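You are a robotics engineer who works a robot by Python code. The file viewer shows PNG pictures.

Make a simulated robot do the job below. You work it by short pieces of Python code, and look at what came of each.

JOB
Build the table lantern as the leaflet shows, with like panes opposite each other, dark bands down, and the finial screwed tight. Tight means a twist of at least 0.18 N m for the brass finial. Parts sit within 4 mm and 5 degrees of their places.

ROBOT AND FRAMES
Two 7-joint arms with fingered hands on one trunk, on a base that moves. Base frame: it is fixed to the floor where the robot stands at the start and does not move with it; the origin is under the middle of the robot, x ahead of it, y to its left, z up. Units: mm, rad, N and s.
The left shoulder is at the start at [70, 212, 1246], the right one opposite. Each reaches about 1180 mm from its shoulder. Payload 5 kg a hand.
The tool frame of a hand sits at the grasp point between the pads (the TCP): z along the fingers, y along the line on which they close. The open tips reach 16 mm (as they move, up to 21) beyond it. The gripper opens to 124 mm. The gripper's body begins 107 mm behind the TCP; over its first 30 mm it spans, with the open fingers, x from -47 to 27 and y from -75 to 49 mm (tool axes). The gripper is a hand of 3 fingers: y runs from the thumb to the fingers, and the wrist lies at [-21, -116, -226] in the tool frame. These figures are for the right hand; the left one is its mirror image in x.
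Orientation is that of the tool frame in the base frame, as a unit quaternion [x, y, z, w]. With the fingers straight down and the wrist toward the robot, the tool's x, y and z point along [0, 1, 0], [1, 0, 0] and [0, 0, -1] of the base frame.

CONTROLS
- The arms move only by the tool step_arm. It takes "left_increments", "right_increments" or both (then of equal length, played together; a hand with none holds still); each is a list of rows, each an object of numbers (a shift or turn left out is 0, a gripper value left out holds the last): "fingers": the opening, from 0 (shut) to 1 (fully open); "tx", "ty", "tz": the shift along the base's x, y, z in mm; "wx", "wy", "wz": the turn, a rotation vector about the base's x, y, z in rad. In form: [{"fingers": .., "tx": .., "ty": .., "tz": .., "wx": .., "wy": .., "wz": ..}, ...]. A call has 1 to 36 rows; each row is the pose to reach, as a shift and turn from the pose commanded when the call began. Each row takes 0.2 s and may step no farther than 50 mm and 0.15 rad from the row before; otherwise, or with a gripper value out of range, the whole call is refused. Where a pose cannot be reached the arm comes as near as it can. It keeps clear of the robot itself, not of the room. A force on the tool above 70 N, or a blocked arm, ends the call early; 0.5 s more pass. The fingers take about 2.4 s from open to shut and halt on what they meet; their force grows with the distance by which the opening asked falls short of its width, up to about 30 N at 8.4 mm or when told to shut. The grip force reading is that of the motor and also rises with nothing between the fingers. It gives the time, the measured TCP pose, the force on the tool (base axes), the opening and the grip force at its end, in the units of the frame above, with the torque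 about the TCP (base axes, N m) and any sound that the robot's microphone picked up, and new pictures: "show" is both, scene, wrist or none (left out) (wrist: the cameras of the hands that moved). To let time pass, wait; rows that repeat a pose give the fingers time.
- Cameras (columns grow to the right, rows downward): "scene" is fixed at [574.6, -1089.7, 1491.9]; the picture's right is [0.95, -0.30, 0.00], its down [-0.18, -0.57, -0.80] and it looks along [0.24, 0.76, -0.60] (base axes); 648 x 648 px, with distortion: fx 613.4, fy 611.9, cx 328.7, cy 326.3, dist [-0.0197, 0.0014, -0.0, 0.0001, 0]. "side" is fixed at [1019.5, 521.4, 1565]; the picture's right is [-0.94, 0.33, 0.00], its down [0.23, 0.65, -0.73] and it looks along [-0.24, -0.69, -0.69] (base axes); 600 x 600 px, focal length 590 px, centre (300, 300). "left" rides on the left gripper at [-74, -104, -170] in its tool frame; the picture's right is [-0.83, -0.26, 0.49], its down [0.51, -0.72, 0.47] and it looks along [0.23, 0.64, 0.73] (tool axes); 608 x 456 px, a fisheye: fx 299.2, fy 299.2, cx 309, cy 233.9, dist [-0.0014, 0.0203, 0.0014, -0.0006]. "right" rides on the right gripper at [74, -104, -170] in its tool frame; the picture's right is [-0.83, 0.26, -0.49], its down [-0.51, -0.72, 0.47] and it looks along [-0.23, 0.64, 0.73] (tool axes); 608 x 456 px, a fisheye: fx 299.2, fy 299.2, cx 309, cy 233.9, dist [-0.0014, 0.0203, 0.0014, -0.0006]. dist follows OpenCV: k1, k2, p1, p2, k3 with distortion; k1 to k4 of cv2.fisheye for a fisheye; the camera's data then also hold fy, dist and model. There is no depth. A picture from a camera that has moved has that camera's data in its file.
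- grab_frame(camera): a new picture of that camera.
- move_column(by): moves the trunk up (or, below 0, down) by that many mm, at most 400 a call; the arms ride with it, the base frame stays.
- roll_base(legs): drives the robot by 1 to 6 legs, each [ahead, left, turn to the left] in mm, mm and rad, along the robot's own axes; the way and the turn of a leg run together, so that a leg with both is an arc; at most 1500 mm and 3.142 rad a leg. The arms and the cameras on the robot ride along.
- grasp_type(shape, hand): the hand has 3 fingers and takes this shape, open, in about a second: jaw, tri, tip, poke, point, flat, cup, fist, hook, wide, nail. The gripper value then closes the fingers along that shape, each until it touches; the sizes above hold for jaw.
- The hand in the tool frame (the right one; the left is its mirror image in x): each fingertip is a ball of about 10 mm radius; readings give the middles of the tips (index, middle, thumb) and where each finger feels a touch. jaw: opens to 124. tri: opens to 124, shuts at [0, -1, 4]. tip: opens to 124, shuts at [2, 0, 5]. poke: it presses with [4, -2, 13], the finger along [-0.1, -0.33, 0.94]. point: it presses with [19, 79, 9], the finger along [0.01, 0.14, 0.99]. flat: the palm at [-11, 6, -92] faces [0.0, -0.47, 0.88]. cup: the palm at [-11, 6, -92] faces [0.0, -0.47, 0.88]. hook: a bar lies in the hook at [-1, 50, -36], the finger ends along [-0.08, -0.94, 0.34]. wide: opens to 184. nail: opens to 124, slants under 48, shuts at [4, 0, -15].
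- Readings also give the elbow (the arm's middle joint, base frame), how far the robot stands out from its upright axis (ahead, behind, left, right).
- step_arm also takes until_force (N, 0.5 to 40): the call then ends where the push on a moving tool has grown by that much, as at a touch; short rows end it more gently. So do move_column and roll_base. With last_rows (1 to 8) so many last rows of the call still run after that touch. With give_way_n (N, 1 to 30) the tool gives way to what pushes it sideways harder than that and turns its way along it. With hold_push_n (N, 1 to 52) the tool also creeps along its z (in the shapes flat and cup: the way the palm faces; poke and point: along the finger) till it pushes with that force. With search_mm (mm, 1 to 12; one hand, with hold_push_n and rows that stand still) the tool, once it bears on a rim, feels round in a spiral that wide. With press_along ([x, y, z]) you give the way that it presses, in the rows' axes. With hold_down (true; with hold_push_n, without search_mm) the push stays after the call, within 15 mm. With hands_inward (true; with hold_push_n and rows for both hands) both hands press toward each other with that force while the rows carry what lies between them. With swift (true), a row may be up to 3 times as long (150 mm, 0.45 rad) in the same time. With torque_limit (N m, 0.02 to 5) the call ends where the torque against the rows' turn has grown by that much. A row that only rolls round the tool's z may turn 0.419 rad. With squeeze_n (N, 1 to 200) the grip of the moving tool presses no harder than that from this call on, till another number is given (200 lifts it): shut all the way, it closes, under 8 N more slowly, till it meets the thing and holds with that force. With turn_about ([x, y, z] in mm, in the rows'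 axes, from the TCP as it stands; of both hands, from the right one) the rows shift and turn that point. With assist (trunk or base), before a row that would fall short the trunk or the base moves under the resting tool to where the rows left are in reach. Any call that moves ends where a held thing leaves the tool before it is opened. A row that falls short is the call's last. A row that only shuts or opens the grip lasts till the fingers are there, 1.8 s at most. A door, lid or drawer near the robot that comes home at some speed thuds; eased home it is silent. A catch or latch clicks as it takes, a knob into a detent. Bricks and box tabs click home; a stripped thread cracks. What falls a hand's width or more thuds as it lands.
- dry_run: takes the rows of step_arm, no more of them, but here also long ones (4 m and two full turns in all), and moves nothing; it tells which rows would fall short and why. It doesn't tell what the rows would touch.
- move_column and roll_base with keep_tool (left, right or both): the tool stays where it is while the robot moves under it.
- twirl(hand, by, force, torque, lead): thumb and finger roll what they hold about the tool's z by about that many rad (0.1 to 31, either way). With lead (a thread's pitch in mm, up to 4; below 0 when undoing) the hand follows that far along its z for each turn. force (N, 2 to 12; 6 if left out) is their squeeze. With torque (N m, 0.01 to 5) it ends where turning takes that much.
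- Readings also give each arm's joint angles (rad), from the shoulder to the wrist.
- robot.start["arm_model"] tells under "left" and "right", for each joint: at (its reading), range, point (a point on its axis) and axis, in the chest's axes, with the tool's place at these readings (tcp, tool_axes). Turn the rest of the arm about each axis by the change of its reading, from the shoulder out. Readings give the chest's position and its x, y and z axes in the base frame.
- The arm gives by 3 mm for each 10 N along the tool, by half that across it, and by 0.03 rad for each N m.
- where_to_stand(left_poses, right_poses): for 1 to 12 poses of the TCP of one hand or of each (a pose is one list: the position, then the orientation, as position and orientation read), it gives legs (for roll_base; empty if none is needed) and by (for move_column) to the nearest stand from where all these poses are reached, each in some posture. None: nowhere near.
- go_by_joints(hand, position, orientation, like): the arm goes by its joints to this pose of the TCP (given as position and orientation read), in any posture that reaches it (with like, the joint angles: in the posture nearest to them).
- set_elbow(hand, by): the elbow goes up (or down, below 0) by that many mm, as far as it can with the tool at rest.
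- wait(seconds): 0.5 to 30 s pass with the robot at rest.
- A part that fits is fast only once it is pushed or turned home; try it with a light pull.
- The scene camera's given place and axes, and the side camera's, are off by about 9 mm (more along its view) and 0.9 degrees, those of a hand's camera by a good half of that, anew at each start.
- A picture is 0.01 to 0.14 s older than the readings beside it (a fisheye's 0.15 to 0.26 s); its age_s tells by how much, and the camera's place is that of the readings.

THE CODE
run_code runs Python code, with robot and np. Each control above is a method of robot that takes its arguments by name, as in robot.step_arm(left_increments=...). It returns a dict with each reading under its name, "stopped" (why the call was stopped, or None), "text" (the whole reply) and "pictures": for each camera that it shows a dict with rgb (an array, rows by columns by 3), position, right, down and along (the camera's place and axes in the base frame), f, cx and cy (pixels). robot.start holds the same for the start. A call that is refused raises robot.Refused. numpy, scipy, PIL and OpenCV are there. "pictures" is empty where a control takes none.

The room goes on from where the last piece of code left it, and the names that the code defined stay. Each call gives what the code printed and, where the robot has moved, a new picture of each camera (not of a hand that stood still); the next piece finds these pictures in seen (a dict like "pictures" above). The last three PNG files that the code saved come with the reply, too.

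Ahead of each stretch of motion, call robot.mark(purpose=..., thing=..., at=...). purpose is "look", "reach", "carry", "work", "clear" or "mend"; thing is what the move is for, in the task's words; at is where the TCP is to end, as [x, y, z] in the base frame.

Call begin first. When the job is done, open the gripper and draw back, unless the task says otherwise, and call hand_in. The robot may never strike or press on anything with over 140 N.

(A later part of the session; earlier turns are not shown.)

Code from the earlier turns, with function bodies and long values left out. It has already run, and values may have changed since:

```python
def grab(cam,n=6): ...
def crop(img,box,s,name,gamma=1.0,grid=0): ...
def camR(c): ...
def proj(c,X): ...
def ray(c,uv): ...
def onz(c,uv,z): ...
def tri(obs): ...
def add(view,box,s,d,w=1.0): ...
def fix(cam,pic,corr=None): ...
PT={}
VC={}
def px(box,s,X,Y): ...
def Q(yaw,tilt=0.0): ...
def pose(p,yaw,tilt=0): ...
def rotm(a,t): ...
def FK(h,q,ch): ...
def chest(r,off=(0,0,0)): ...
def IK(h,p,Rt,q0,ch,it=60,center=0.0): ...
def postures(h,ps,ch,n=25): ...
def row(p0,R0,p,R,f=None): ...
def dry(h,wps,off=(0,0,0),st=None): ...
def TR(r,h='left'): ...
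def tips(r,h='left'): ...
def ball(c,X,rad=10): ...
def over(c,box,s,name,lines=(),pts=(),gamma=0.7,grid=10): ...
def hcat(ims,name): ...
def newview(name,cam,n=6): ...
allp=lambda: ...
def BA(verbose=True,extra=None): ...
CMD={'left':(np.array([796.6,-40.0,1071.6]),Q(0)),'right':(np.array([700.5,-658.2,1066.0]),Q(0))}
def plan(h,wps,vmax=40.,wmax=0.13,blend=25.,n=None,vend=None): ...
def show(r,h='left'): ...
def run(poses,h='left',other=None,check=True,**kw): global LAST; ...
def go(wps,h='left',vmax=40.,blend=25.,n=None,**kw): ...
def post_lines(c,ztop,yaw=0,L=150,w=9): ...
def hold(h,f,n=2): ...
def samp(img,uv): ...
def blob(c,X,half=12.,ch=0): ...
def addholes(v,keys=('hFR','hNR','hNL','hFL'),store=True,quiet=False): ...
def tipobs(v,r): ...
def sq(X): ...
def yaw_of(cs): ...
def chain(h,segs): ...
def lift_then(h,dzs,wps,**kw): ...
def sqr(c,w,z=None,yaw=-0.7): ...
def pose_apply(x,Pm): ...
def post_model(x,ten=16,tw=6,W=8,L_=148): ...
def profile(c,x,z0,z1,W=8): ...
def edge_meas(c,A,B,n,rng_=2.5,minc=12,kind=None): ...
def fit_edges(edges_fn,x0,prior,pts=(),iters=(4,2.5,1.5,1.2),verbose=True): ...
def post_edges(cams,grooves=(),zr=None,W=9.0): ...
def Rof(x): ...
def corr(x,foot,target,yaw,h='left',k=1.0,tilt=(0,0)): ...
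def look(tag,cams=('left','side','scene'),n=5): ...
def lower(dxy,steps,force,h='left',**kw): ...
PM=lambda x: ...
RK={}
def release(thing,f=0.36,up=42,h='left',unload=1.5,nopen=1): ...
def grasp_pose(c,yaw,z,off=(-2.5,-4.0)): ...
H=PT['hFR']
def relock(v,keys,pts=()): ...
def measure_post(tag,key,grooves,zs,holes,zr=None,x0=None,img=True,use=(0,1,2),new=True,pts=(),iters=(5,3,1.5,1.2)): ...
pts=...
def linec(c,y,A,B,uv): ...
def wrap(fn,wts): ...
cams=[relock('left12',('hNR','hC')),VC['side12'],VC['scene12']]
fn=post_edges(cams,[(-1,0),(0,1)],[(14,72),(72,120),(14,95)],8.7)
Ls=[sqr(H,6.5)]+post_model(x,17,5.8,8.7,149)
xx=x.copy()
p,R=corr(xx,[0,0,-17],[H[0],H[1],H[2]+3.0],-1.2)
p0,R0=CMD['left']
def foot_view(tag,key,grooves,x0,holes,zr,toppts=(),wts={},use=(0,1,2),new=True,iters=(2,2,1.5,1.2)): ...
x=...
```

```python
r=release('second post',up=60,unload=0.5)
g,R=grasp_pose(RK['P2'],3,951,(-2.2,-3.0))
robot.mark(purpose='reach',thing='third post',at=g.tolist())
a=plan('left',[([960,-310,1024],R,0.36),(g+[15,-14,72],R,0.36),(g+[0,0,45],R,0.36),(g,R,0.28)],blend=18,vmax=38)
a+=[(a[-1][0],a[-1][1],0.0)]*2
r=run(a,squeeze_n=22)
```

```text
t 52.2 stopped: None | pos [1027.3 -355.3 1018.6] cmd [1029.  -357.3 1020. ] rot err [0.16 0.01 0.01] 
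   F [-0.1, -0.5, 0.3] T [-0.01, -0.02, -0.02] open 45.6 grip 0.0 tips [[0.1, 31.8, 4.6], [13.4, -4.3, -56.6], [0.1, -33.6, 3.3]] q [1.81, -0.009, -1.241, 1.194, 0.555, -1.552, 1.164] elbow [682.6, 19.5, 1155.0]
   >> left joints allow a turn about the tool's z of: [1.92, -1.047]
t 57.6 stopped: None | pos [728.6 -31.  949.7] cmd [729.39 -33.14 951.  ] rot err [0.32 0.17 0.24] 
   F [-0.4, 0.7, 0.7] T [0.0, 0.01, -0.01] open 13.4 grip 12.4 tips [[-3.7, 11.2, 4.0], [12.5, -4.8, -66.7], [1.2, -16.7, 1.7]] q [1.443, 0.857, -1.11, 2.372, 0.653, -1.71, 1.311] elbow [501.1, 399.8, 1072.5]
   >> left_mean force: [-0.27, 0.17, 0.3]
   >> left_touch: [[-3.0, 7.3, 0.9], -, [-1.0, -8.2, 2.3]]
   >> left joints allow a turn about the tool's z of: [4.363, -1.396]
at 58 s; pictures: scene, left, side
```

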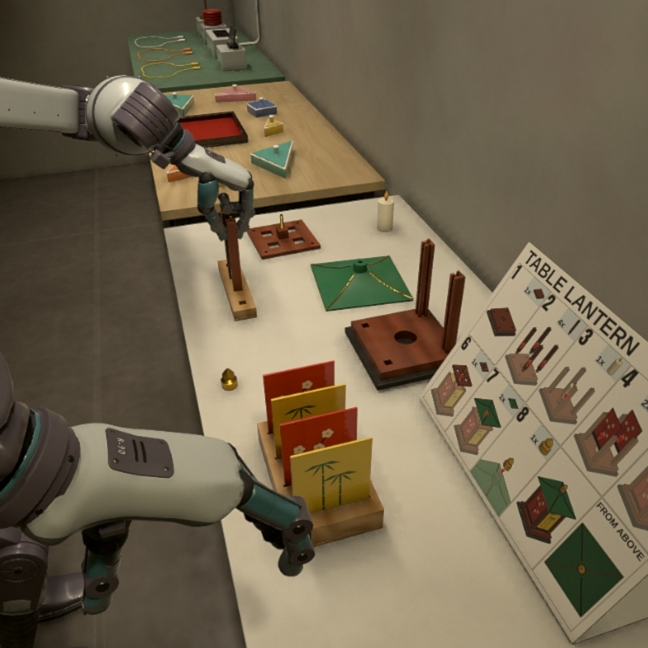

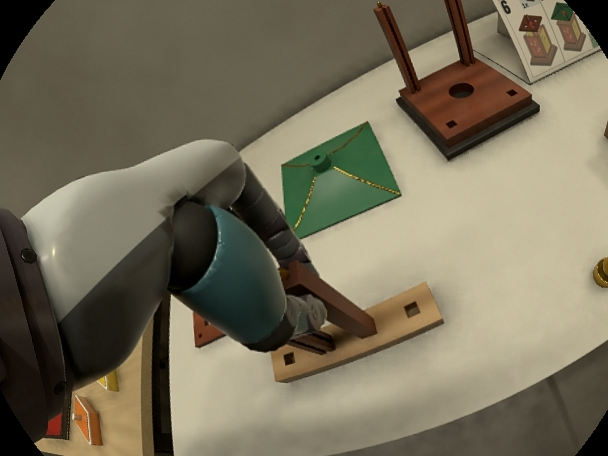

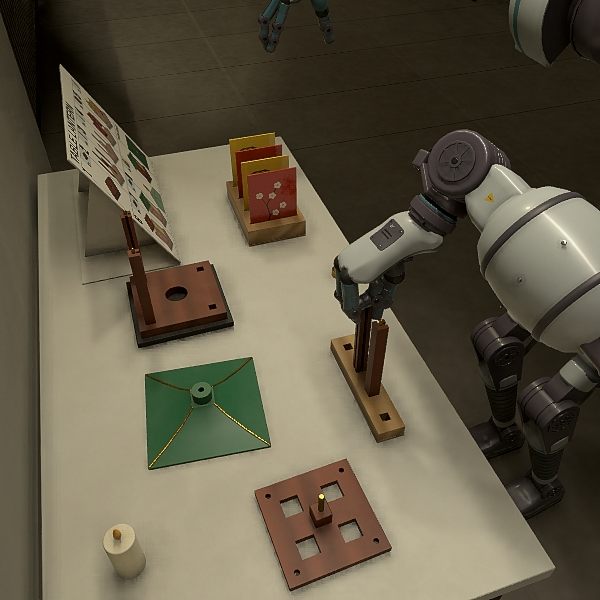

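```python
H=PT['hNR']; R=Q(2.8)
tgt=np.array([H[0]+3.0,H[1]+3.0,981])
robot.mark(purpose='carry',thing='third post',at=[tgt[0],tgt[1],958])
a=lift_then('left',[2,6,11,17,25],[([735,-45,1000],R),([895,-320,1005],R),(tgt+[0,0,14],R),(tgt,R)],blend=18)
r=run(a)
x=foot_view('14','hNR',[(1,0),(0,1)],[H[0],H[1],857,0,0,-0.02],('hC',),[(14,72),(10,100),(14,95)],iters=(4,3,2,1.5,1.2))
```

```text
t 61.8 stopped: None | pos [ 920.5 -350.9  979.9] cmd [ 920.12 -351.88  981.  ] rot err [0.16 0.   0.28] 
   F [0.1, 0.6, -0.1] T [-0.01, -0.04, 0.01] open 13.0 grip 22.1 tips [[-3.2, 11.1, 3.4], [12.2, -2.4, -71.1], [-1.1, -15.2, 1.6]] q [1.7, 0.099, -1.239, 1.532, 0.578, -1.676, 1.262] elbow [669.7, 70.0, 1102.9]
   >> left_touch: [[-3.5, 6.9, 2.2], -, [-1.4, -8.2, 3.1]]
   >> left joints allow a turn about the tool's z of: [2.967, -1.92]
relock [ 5.56 -0.94  2.21] [0.   0.35 0.14] res [-0.09 -0.34]
fit [ 916.38 -345.99  857.  ] tilt/yaw deg [2.98 2.16 4.11] shape [-4.5  -0.01  0.01] | sd [0.25 0.55 0.5 ] [0.37 0.22 0.9 ]
  edge res [(0, 25, -0.04, 0.08), (2, 25, 0.06, 0.1), (3, 25, 0.06, 0.11), (4, 15, -0.01, 0.06), (5, 24, 0.08, 0.15), (6, 18, 0.13, 0.12)]
tenon - socket [-1.38  9.78  5.57]
at 62 s; pictures: scene, left, side, a.png, b.png, c.png
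```

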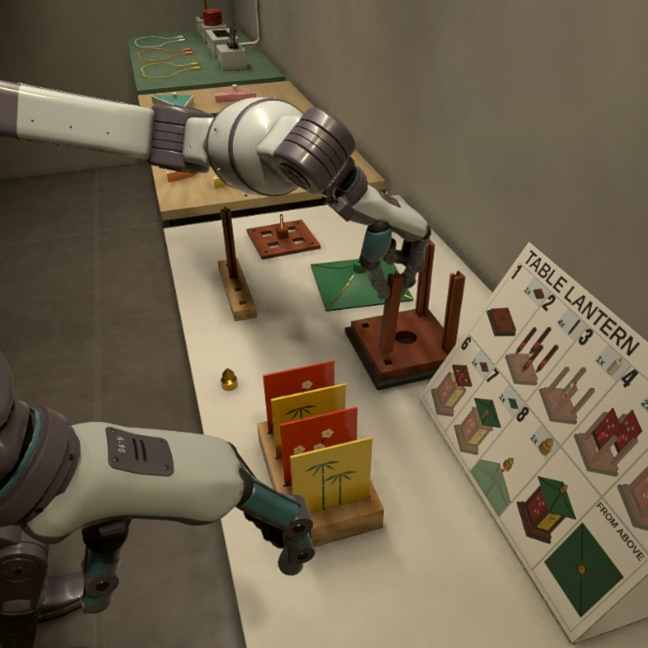

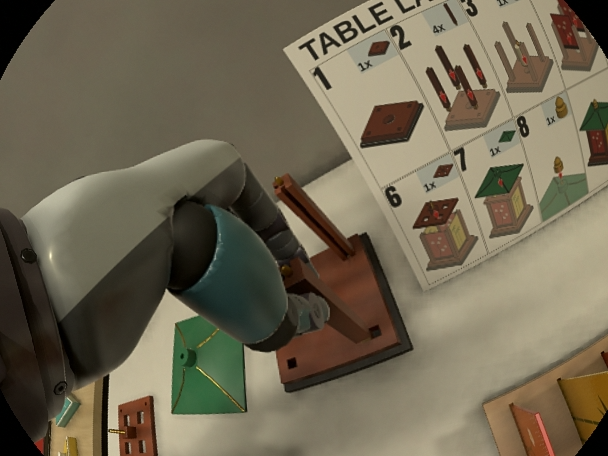

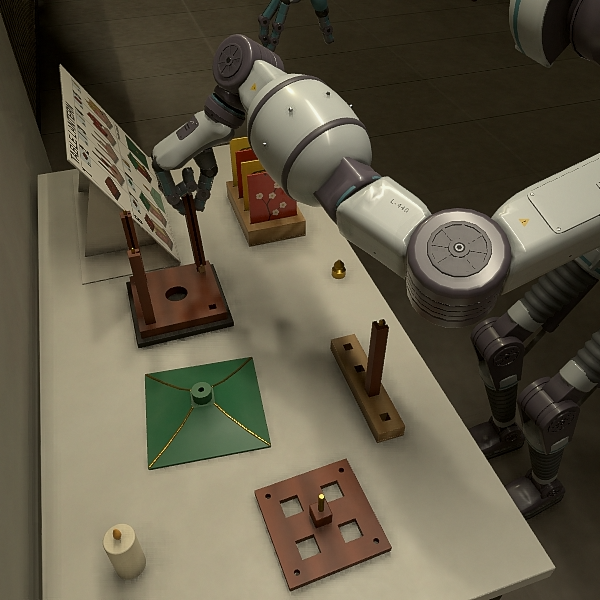

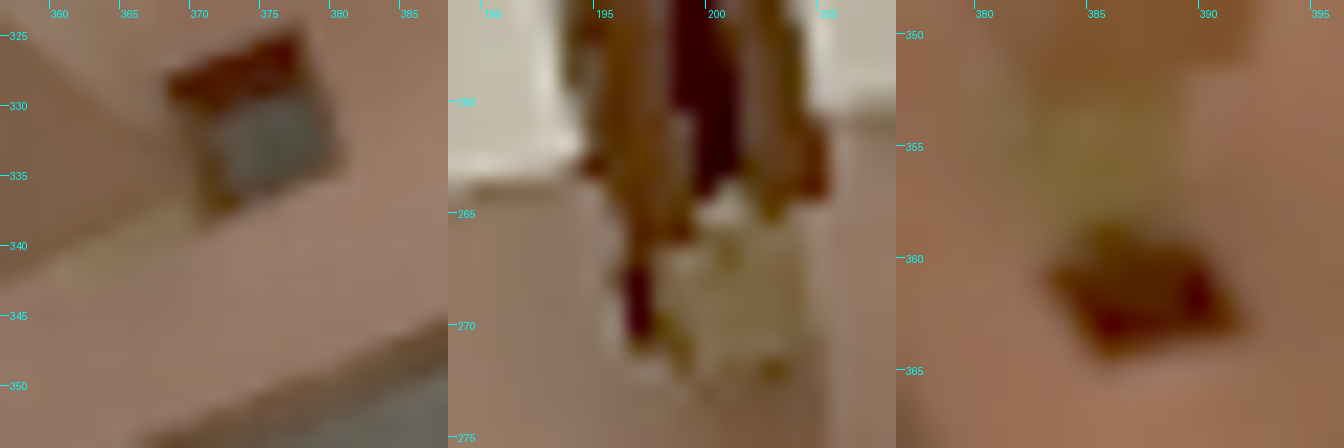

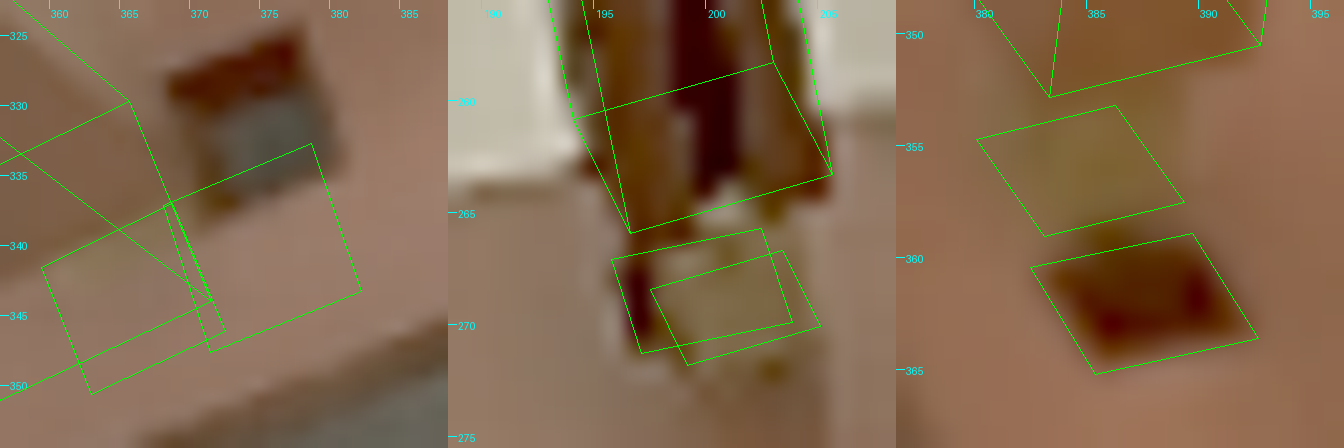

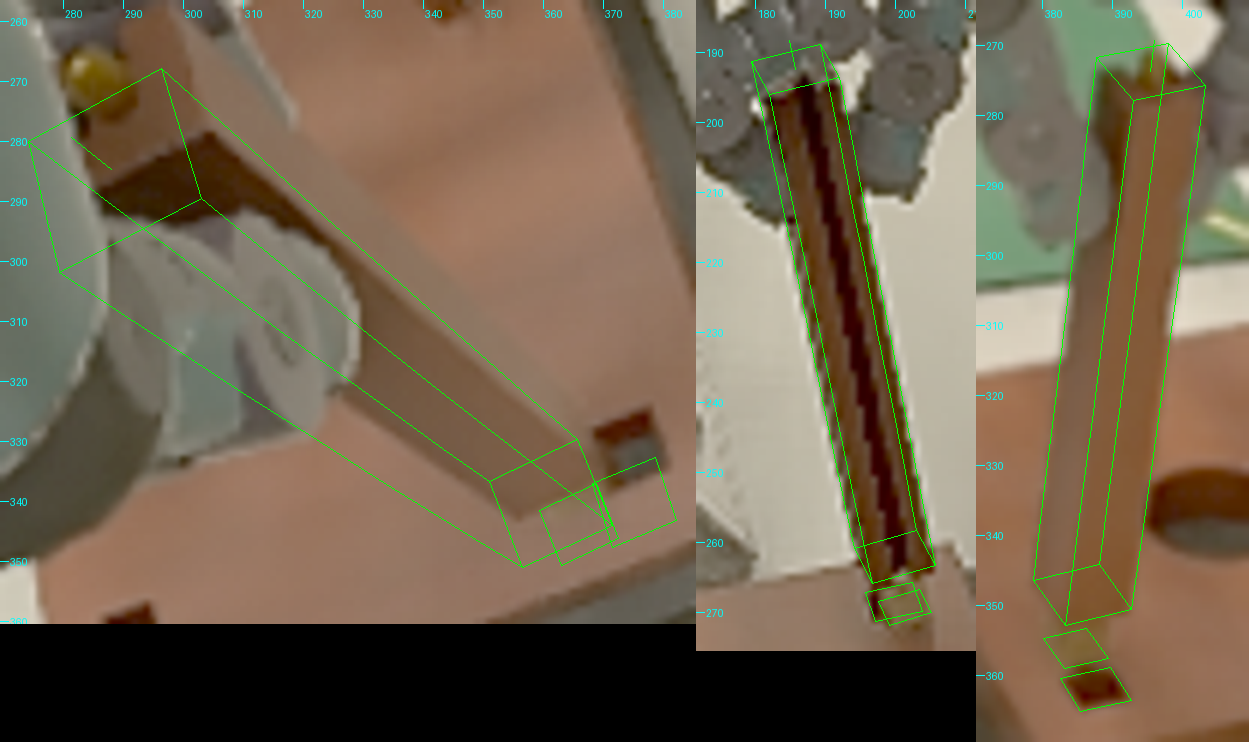

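```python
bl=(270,257)
tp=[(0,[-8.7,-8.7,149],px(bl,6,211,131),1),(0,[-8.7,8.7,0],px(bl,6,520,521),1),(0,[0,0,156],px(bl,6,80,63),0.4)]
x=foot_view('14','hNR',[(1,0),(0,1)],x,('hNR','hNL'),[(10,50),(10,100),(14,95)],tp,new=False,iters=(2,2,2,1.5,1.2))
```

```text
relock [-1.3   0.48  0.83] [-0.09 -0.05  0.04] res [ 0.23  0.19 -0.27 -0.15]
fit [ 916.45 -344.8   854.21] tilt/yaw deg [3.57 2.04 4.25] shape [-0.   -0.02 -0.  ] | sd [0.23 0.28 0.8 ] [0.26 0.19 0.87]
  edge res [(0, 25, -0.0, 0.08), (2, 25, 0.04, 0.1), (3, 25, 0.02, 0.11), (4, 15, 0.02, 0.05), (5, 24, 0.04, 0.15), (6, 19, 0.08, 0.12)]
  pt res [[-0.4, -0.2], [-1.0, -0.3], [1.1, 1.9]]
tenon - socket [-1.27 11.14  2.79]
at 62 s; pictures: a.png, b.png, c.png
```

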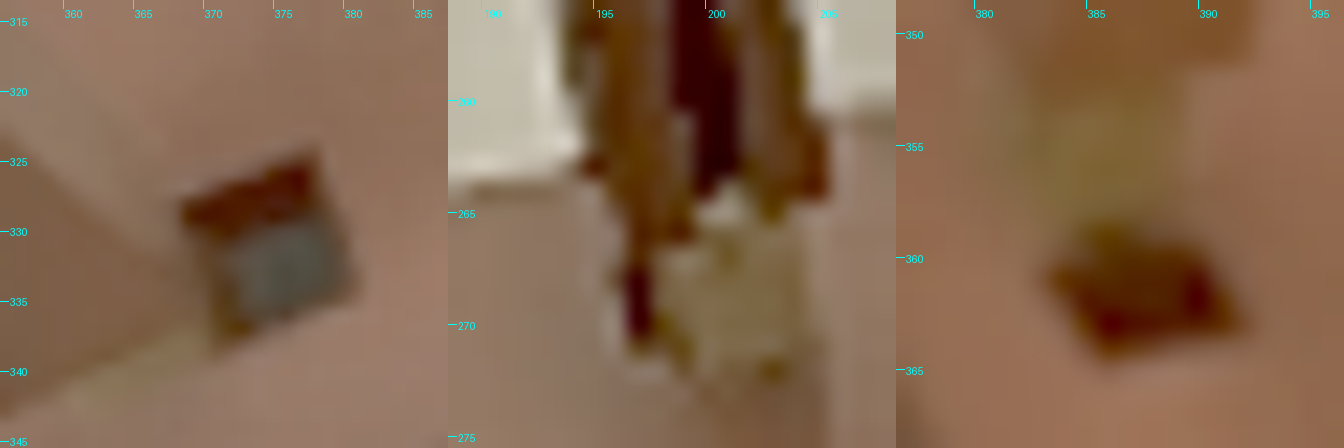

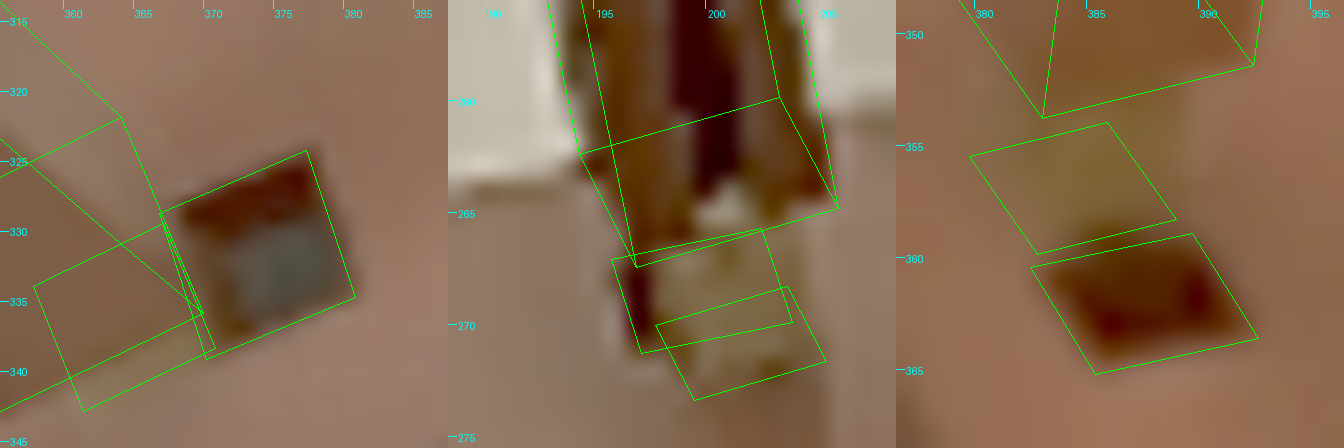

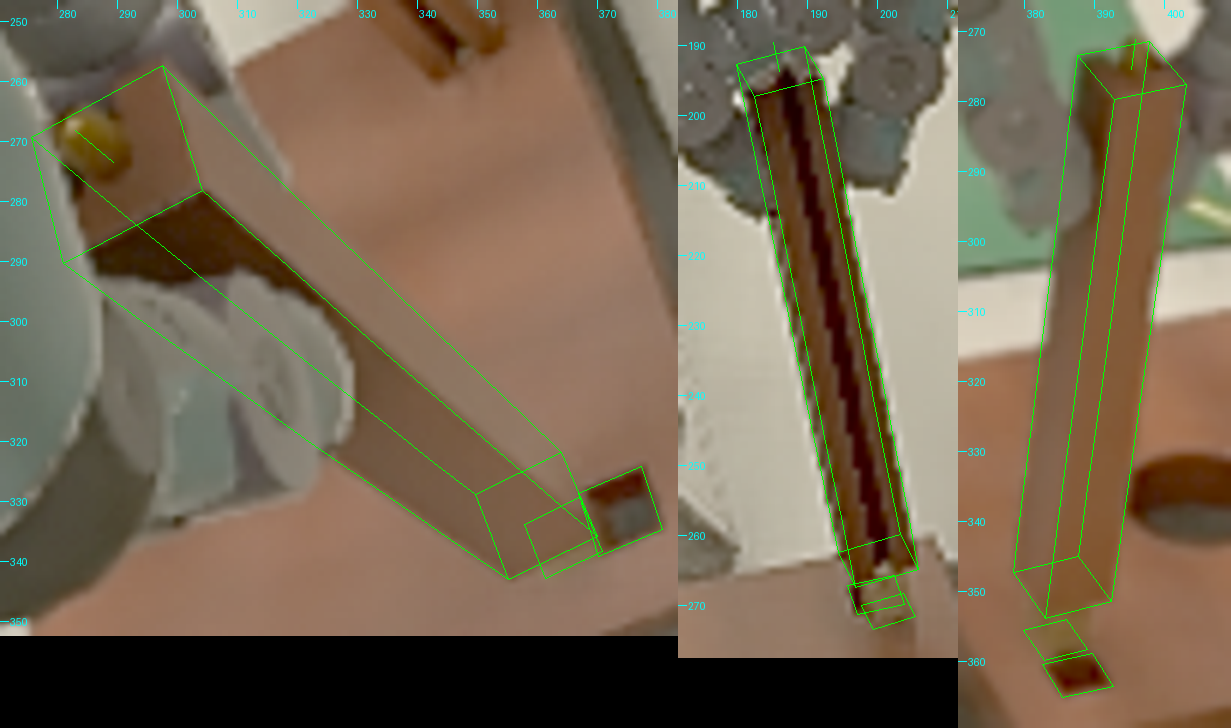

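```python
xx=x.copy(); xx[2]=855.6; xx[1]-=0.7; xx[3]=np.radians(3.3); xx[5]=np.radians(3.7)
p,R=corr(xx,[0,0,-16],[H[0],H[1],H[2]+3.0],-0.8)
r=go([(p,R)],n=3)
tp2=[(0,[-8.7,-8.7,149],px(bl,6,211,131),1),(0,[-8.7,8.7,0],px(bl,6,520,521),1)]
x=foot_view('15','hNR',[(1,0),(0,1)],[H[0],H[1],H[2]+19,0,0,-0.014],('hNL',),[(10,50),(10,100),(14,95)],tp2,iters=(2,2,1.5,1.2))
```

```text
foot now [ 915.88 -344.58  839.64] -> shift [  1.24 -10.3   -2.17] turn [-3.38 -1.91 -4.5 ]
t 62.9 stopped: None | pos [ 915.4 -353.   977.6] cmd [ 916.39 -353.98  979.08] rot err [ 0.26 -0.04  0.16] 
   F [-0.4, 0.1, -0.8] T [0.02, 0.0, 0.0] open 13.0 grip 22.3 tips [[-3.2, 11.1, 3.4], [12.2, -2.4, -71.1], [-1.1, -15.2, 1.6]] q [1.672, 0.143, -1.229, 1.597, 0.569, -1.593, 1.232] elbow [662.7, 96.3, 1086.1]
   >> left_touch: [[-3.1, 7.0, 1.7], -, [-1.0, -7.9, 2.0]]
   >> left joints allow a turn about the tool's z of: [3.665, -2.094]
relock [0.28 0.76 0.51] [-0.05  0.02 -0.01] res [-0.05 -0.  ]
fit [ 916.28 -354.82  853.45] tilt/yaw deg [ 0.64 -0.17 -0.16] shape [-0.01 -0.03 -0.  ] | sd [0.21 0.24 0.43] [0.17 0.16 0.83]
  edge res [(0, 25, -0.03, 0.06), (2, 25, 0.03, 0.13), (3, 25, 0.1, 0.14), (4, 15, 0.08, 0.08), (5, 14, 0.17, 0.13), (6, 17, 0.13, 0.14)]
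  pt res [[-0.1, 0.3], [-0.8, 0.0]]
tenon - socket [-0.79  0.25  1.98]
at 63 s; pictures: scene, left, side, a.png, b.png, c.png
```

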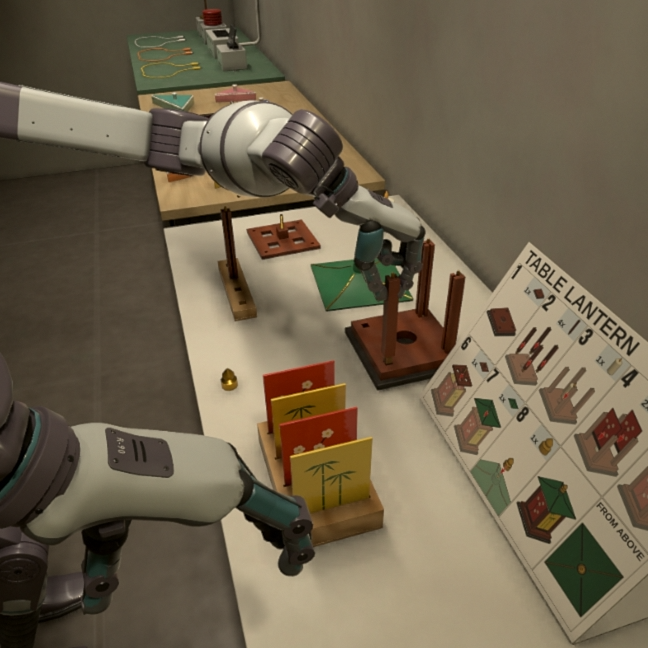

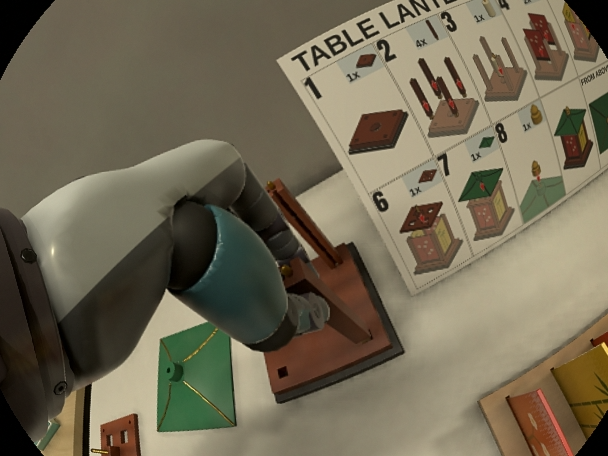

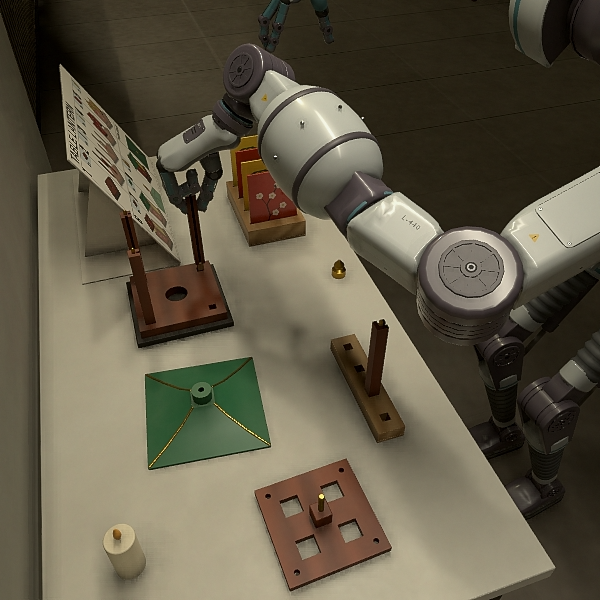

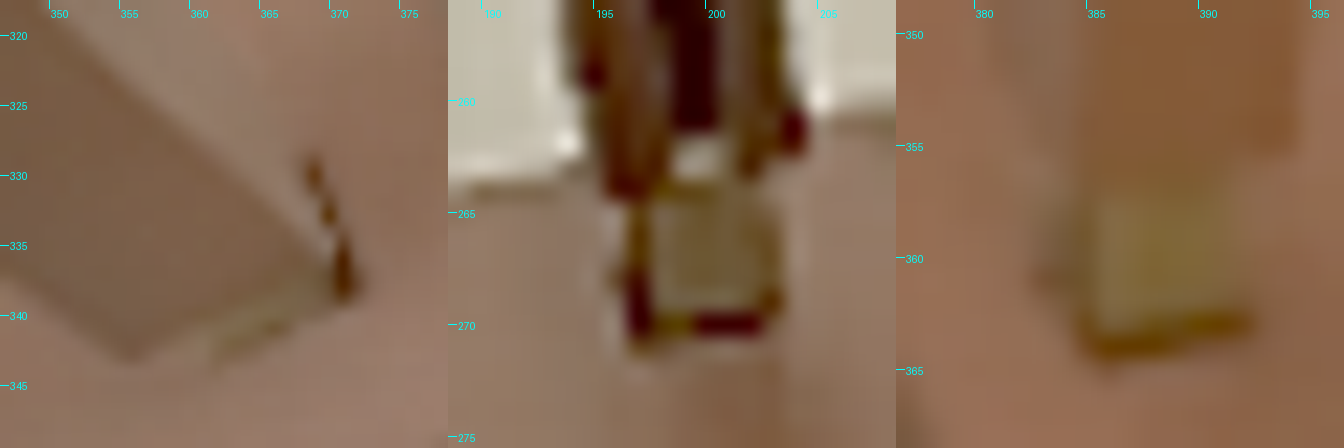

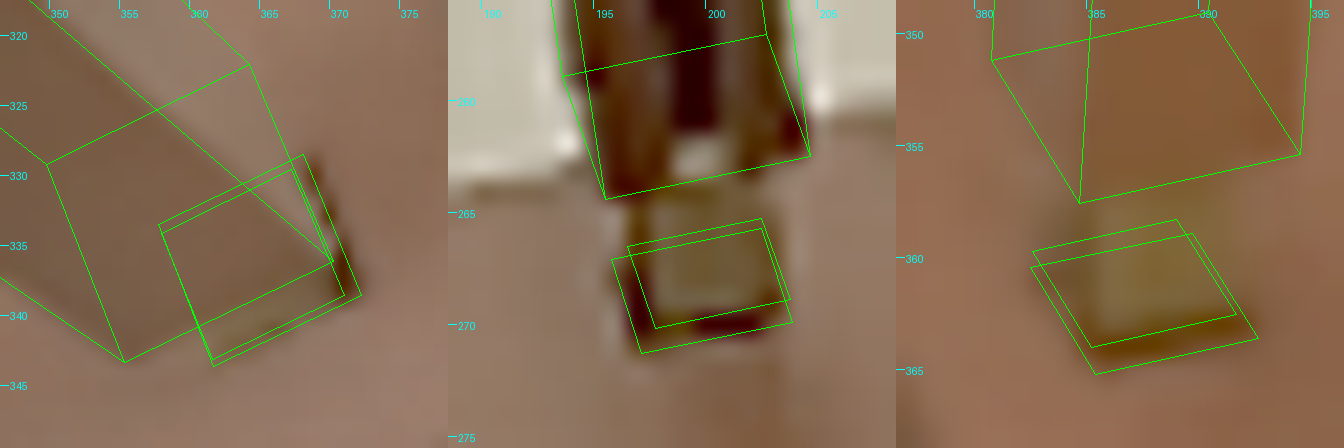

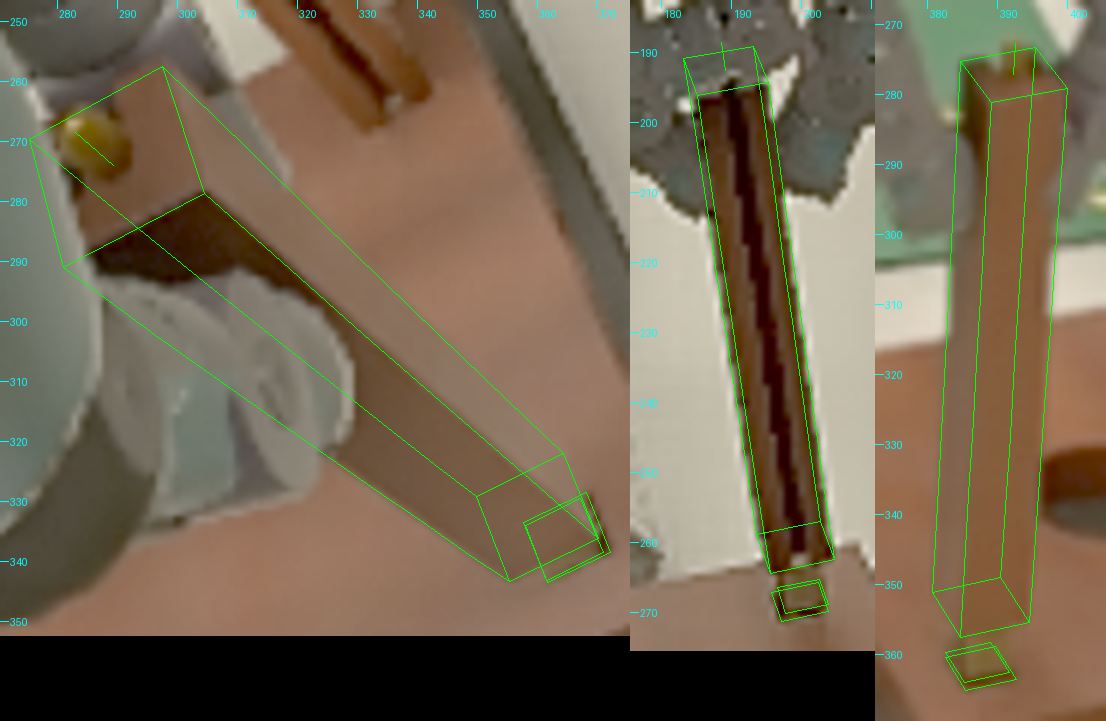

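```python
r=lower((1.0,-0.1),[0,0.8,1.8,2.8,3.8,5,7,10,13,16,18,20,22,24,25],5)
```

```text
t 66.3 stopped: stopped in row 14 (left hand): the force on the tool changed by as much as was asked; the commanded pose now lies on the row's line, as far along as the tool got | pos [ 917.  -352.6  959.9] cmd [ 917.  -352.6  959.9] rot err [0. 0. 0.] 
   F [0.0, -0.3, 0.8] T [0.0, -0.01, -0.01] open 13.1 grip 22.2 tips [[-3.2, 11.1, 3.4], [12.2, -2.4, -71.1], [-1.1, -15.2, 1.6]] q [1.66, 0.147, -1.248, 1.587, 0.559, -1.567, 1.241] elbow [658.0, 93.7, 1083.8]
   >> left_touch: [[-3.1, 7.4, 1.9], -, [-1.1, -8.1, 2.3]]
   >> left joints allow a turn about the tool's z of: [3.142, -2.094]
   >> stopped in row 14 (left hand): the force on the tool changed by as much as was asked; the commanded pose now lies on the row's line, as far along as the tool got
went down 17.700000000000045
at 66 s; pictures: scene, left, side
```

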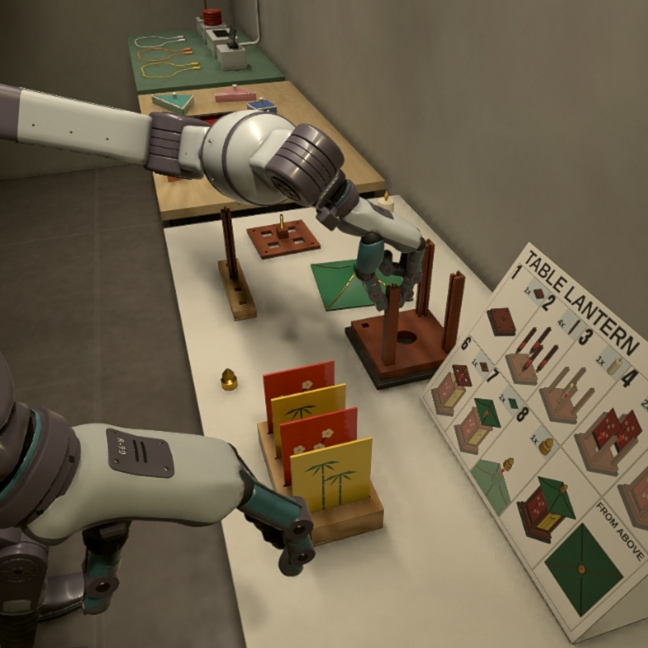

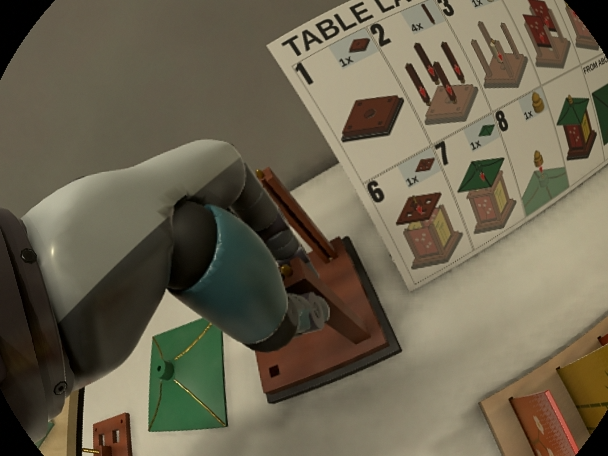

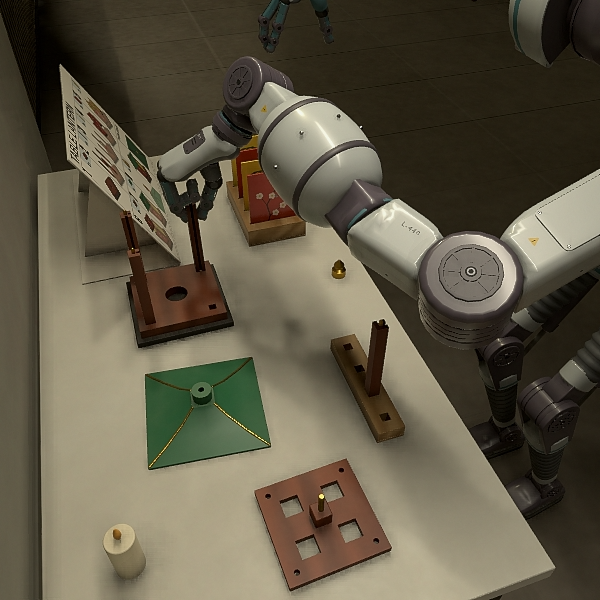

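```python
r=release('third post',up=60,unload=0.5)
g,R=grasp_pose(RK['P3'],-88.5,951,(-2.2,-2.5))
robot.mark(purpose='reach',thing='fourth post',at=g.tolist())
a=plan('left',[(g+[12,-22,70],Q(-85),0.36),(g+[0,0,48],R,0.36)],blend=18,vmax=36)
r=run(a)
l=newview('left16','left')
over(l,(0,0,608,456),2,'a.png',PM(RK['P3']),allp())
over(l,(280,270,420,380),8,'b.png',PM(RK['P3']),[])
```

```text
t 69.3 stopped: None | pos [ 916.3 -351.8 1018.5] cmd [ 917.  -352.6 1019.9] rot err [0. 0. 0.] 
   F [0.5, 0.4, 0.1] T [0.01, -0.01, 0.05] open 44.4 grip 0.0 tips [[-1.1, 31.3, 4.9], [12.6, -4.7, -56.7], [0.5, -33.5, 3.2]] q [1.712, 0.133, -1.189, 1.599, 0.602, -1.639, 1.211] elbow [669.4, 89.0, 1105.3]
   >> left joints allow a turn about the tool's z of: [3.142, -2.094]
t 73.0 stopped: None | pos [727.6  12.  997.9] cmd [729.51  12.45 999.  ] rot err [-0.  -0.   0.1] 
   F [-0.2, 0.4, -0.5] T [0.01, 0.01, 0.01] open 44.3 grip 0.0 tips [[-1.1, 31.3, 4.9], [12.6, -4.7, -56.7], [0.5, -33.5, 3.2]] q [1.489, 1.018, -0.948, 2.051, 1.759, -1.29, -0.627] elbow [458.4, 450.2, 1118.5]
   >> left joints allow a turn about the tool's z of: [2.793, -3.142]
at 73 s; pictures: scene, left, side, a.png, b.png
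```

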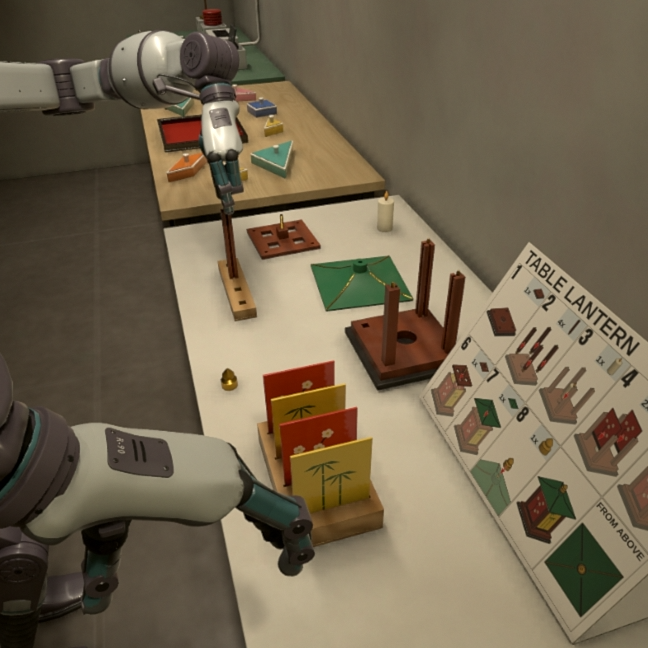

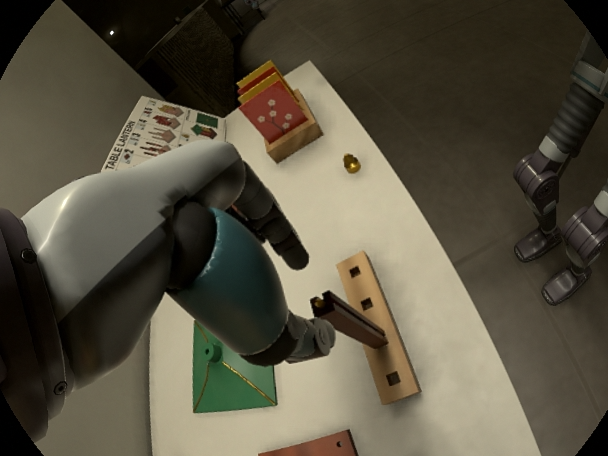

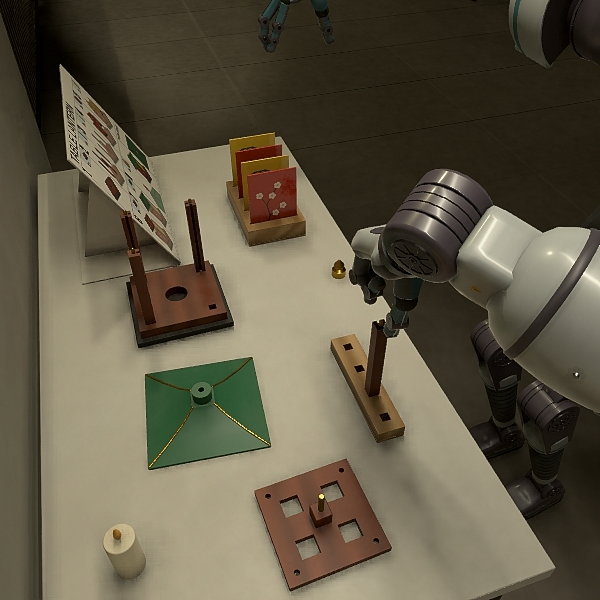

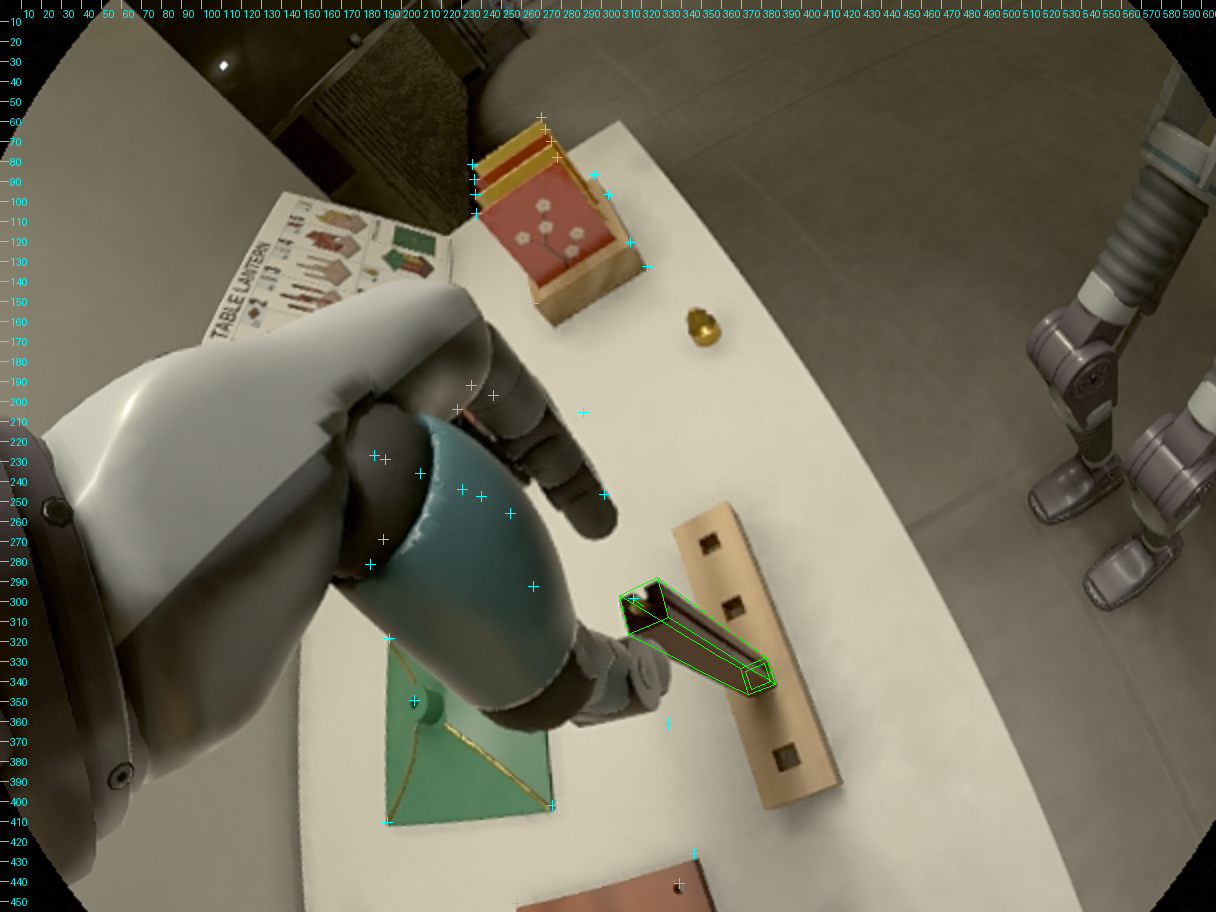

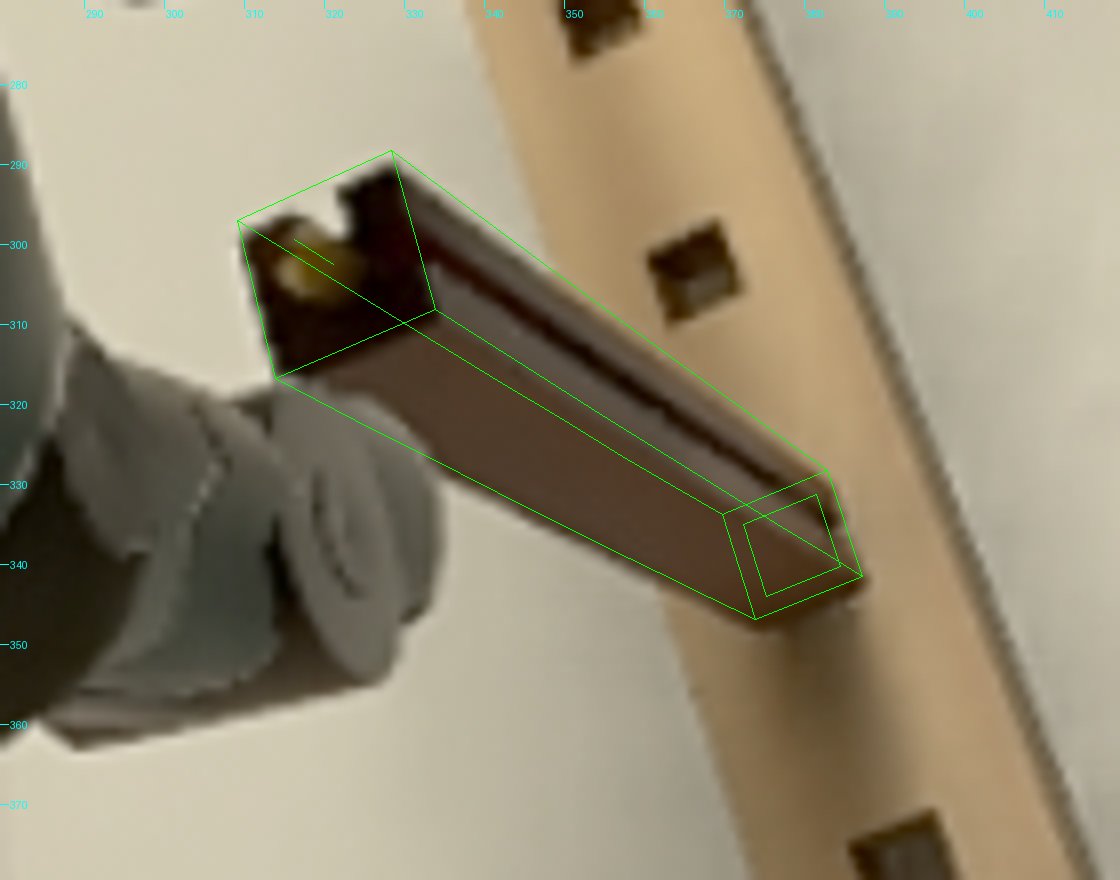

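```python
g2=g+[0.6,0.8,0]
a=plan('left',[(g2,R,0.28)],vmax=25)
a+=[(a[-1][0],a[-1][1],0.0)]*2
r=run(a,squeeze_n=22)
l=VC['left16']
over(l,(225,50,375,185),8,'a.png',[],allp())
over(l,(185,310,365,456),7,'b.png',[],allp())
```

```text
t 75.9 stopped: None | pos [729.6  11.9 949.8] cmd [730.11  13.25 951.  ] rot err [-0.12  0.11  0.33] 
   F [-0.1, -0.5, 0.1] T [-0.02, -0.01, 0.02] open 10.2 grip 21.4 tips [[-4.7, 12.0, 5.7], [13.6, -4.9, -65.1], [0.0, -15.3, 2.4]] q [1.419, 1.016, -0.969, 2.035, 1.709, -1.239, -0.668] elbow [453.1, 450.3, 1103.0]
   >> left_mean force: [0.18, -0.02, 0.01]
   >> left_touch: [[-3.1, 5.3, 3.8], -, [-1.4, -5.9, 2.7]]
   >> left joints allow a turn about the tool's z of: [2.793, -3.142]
at 76 s; pictures: scene, left, side, a.png, b.png
```

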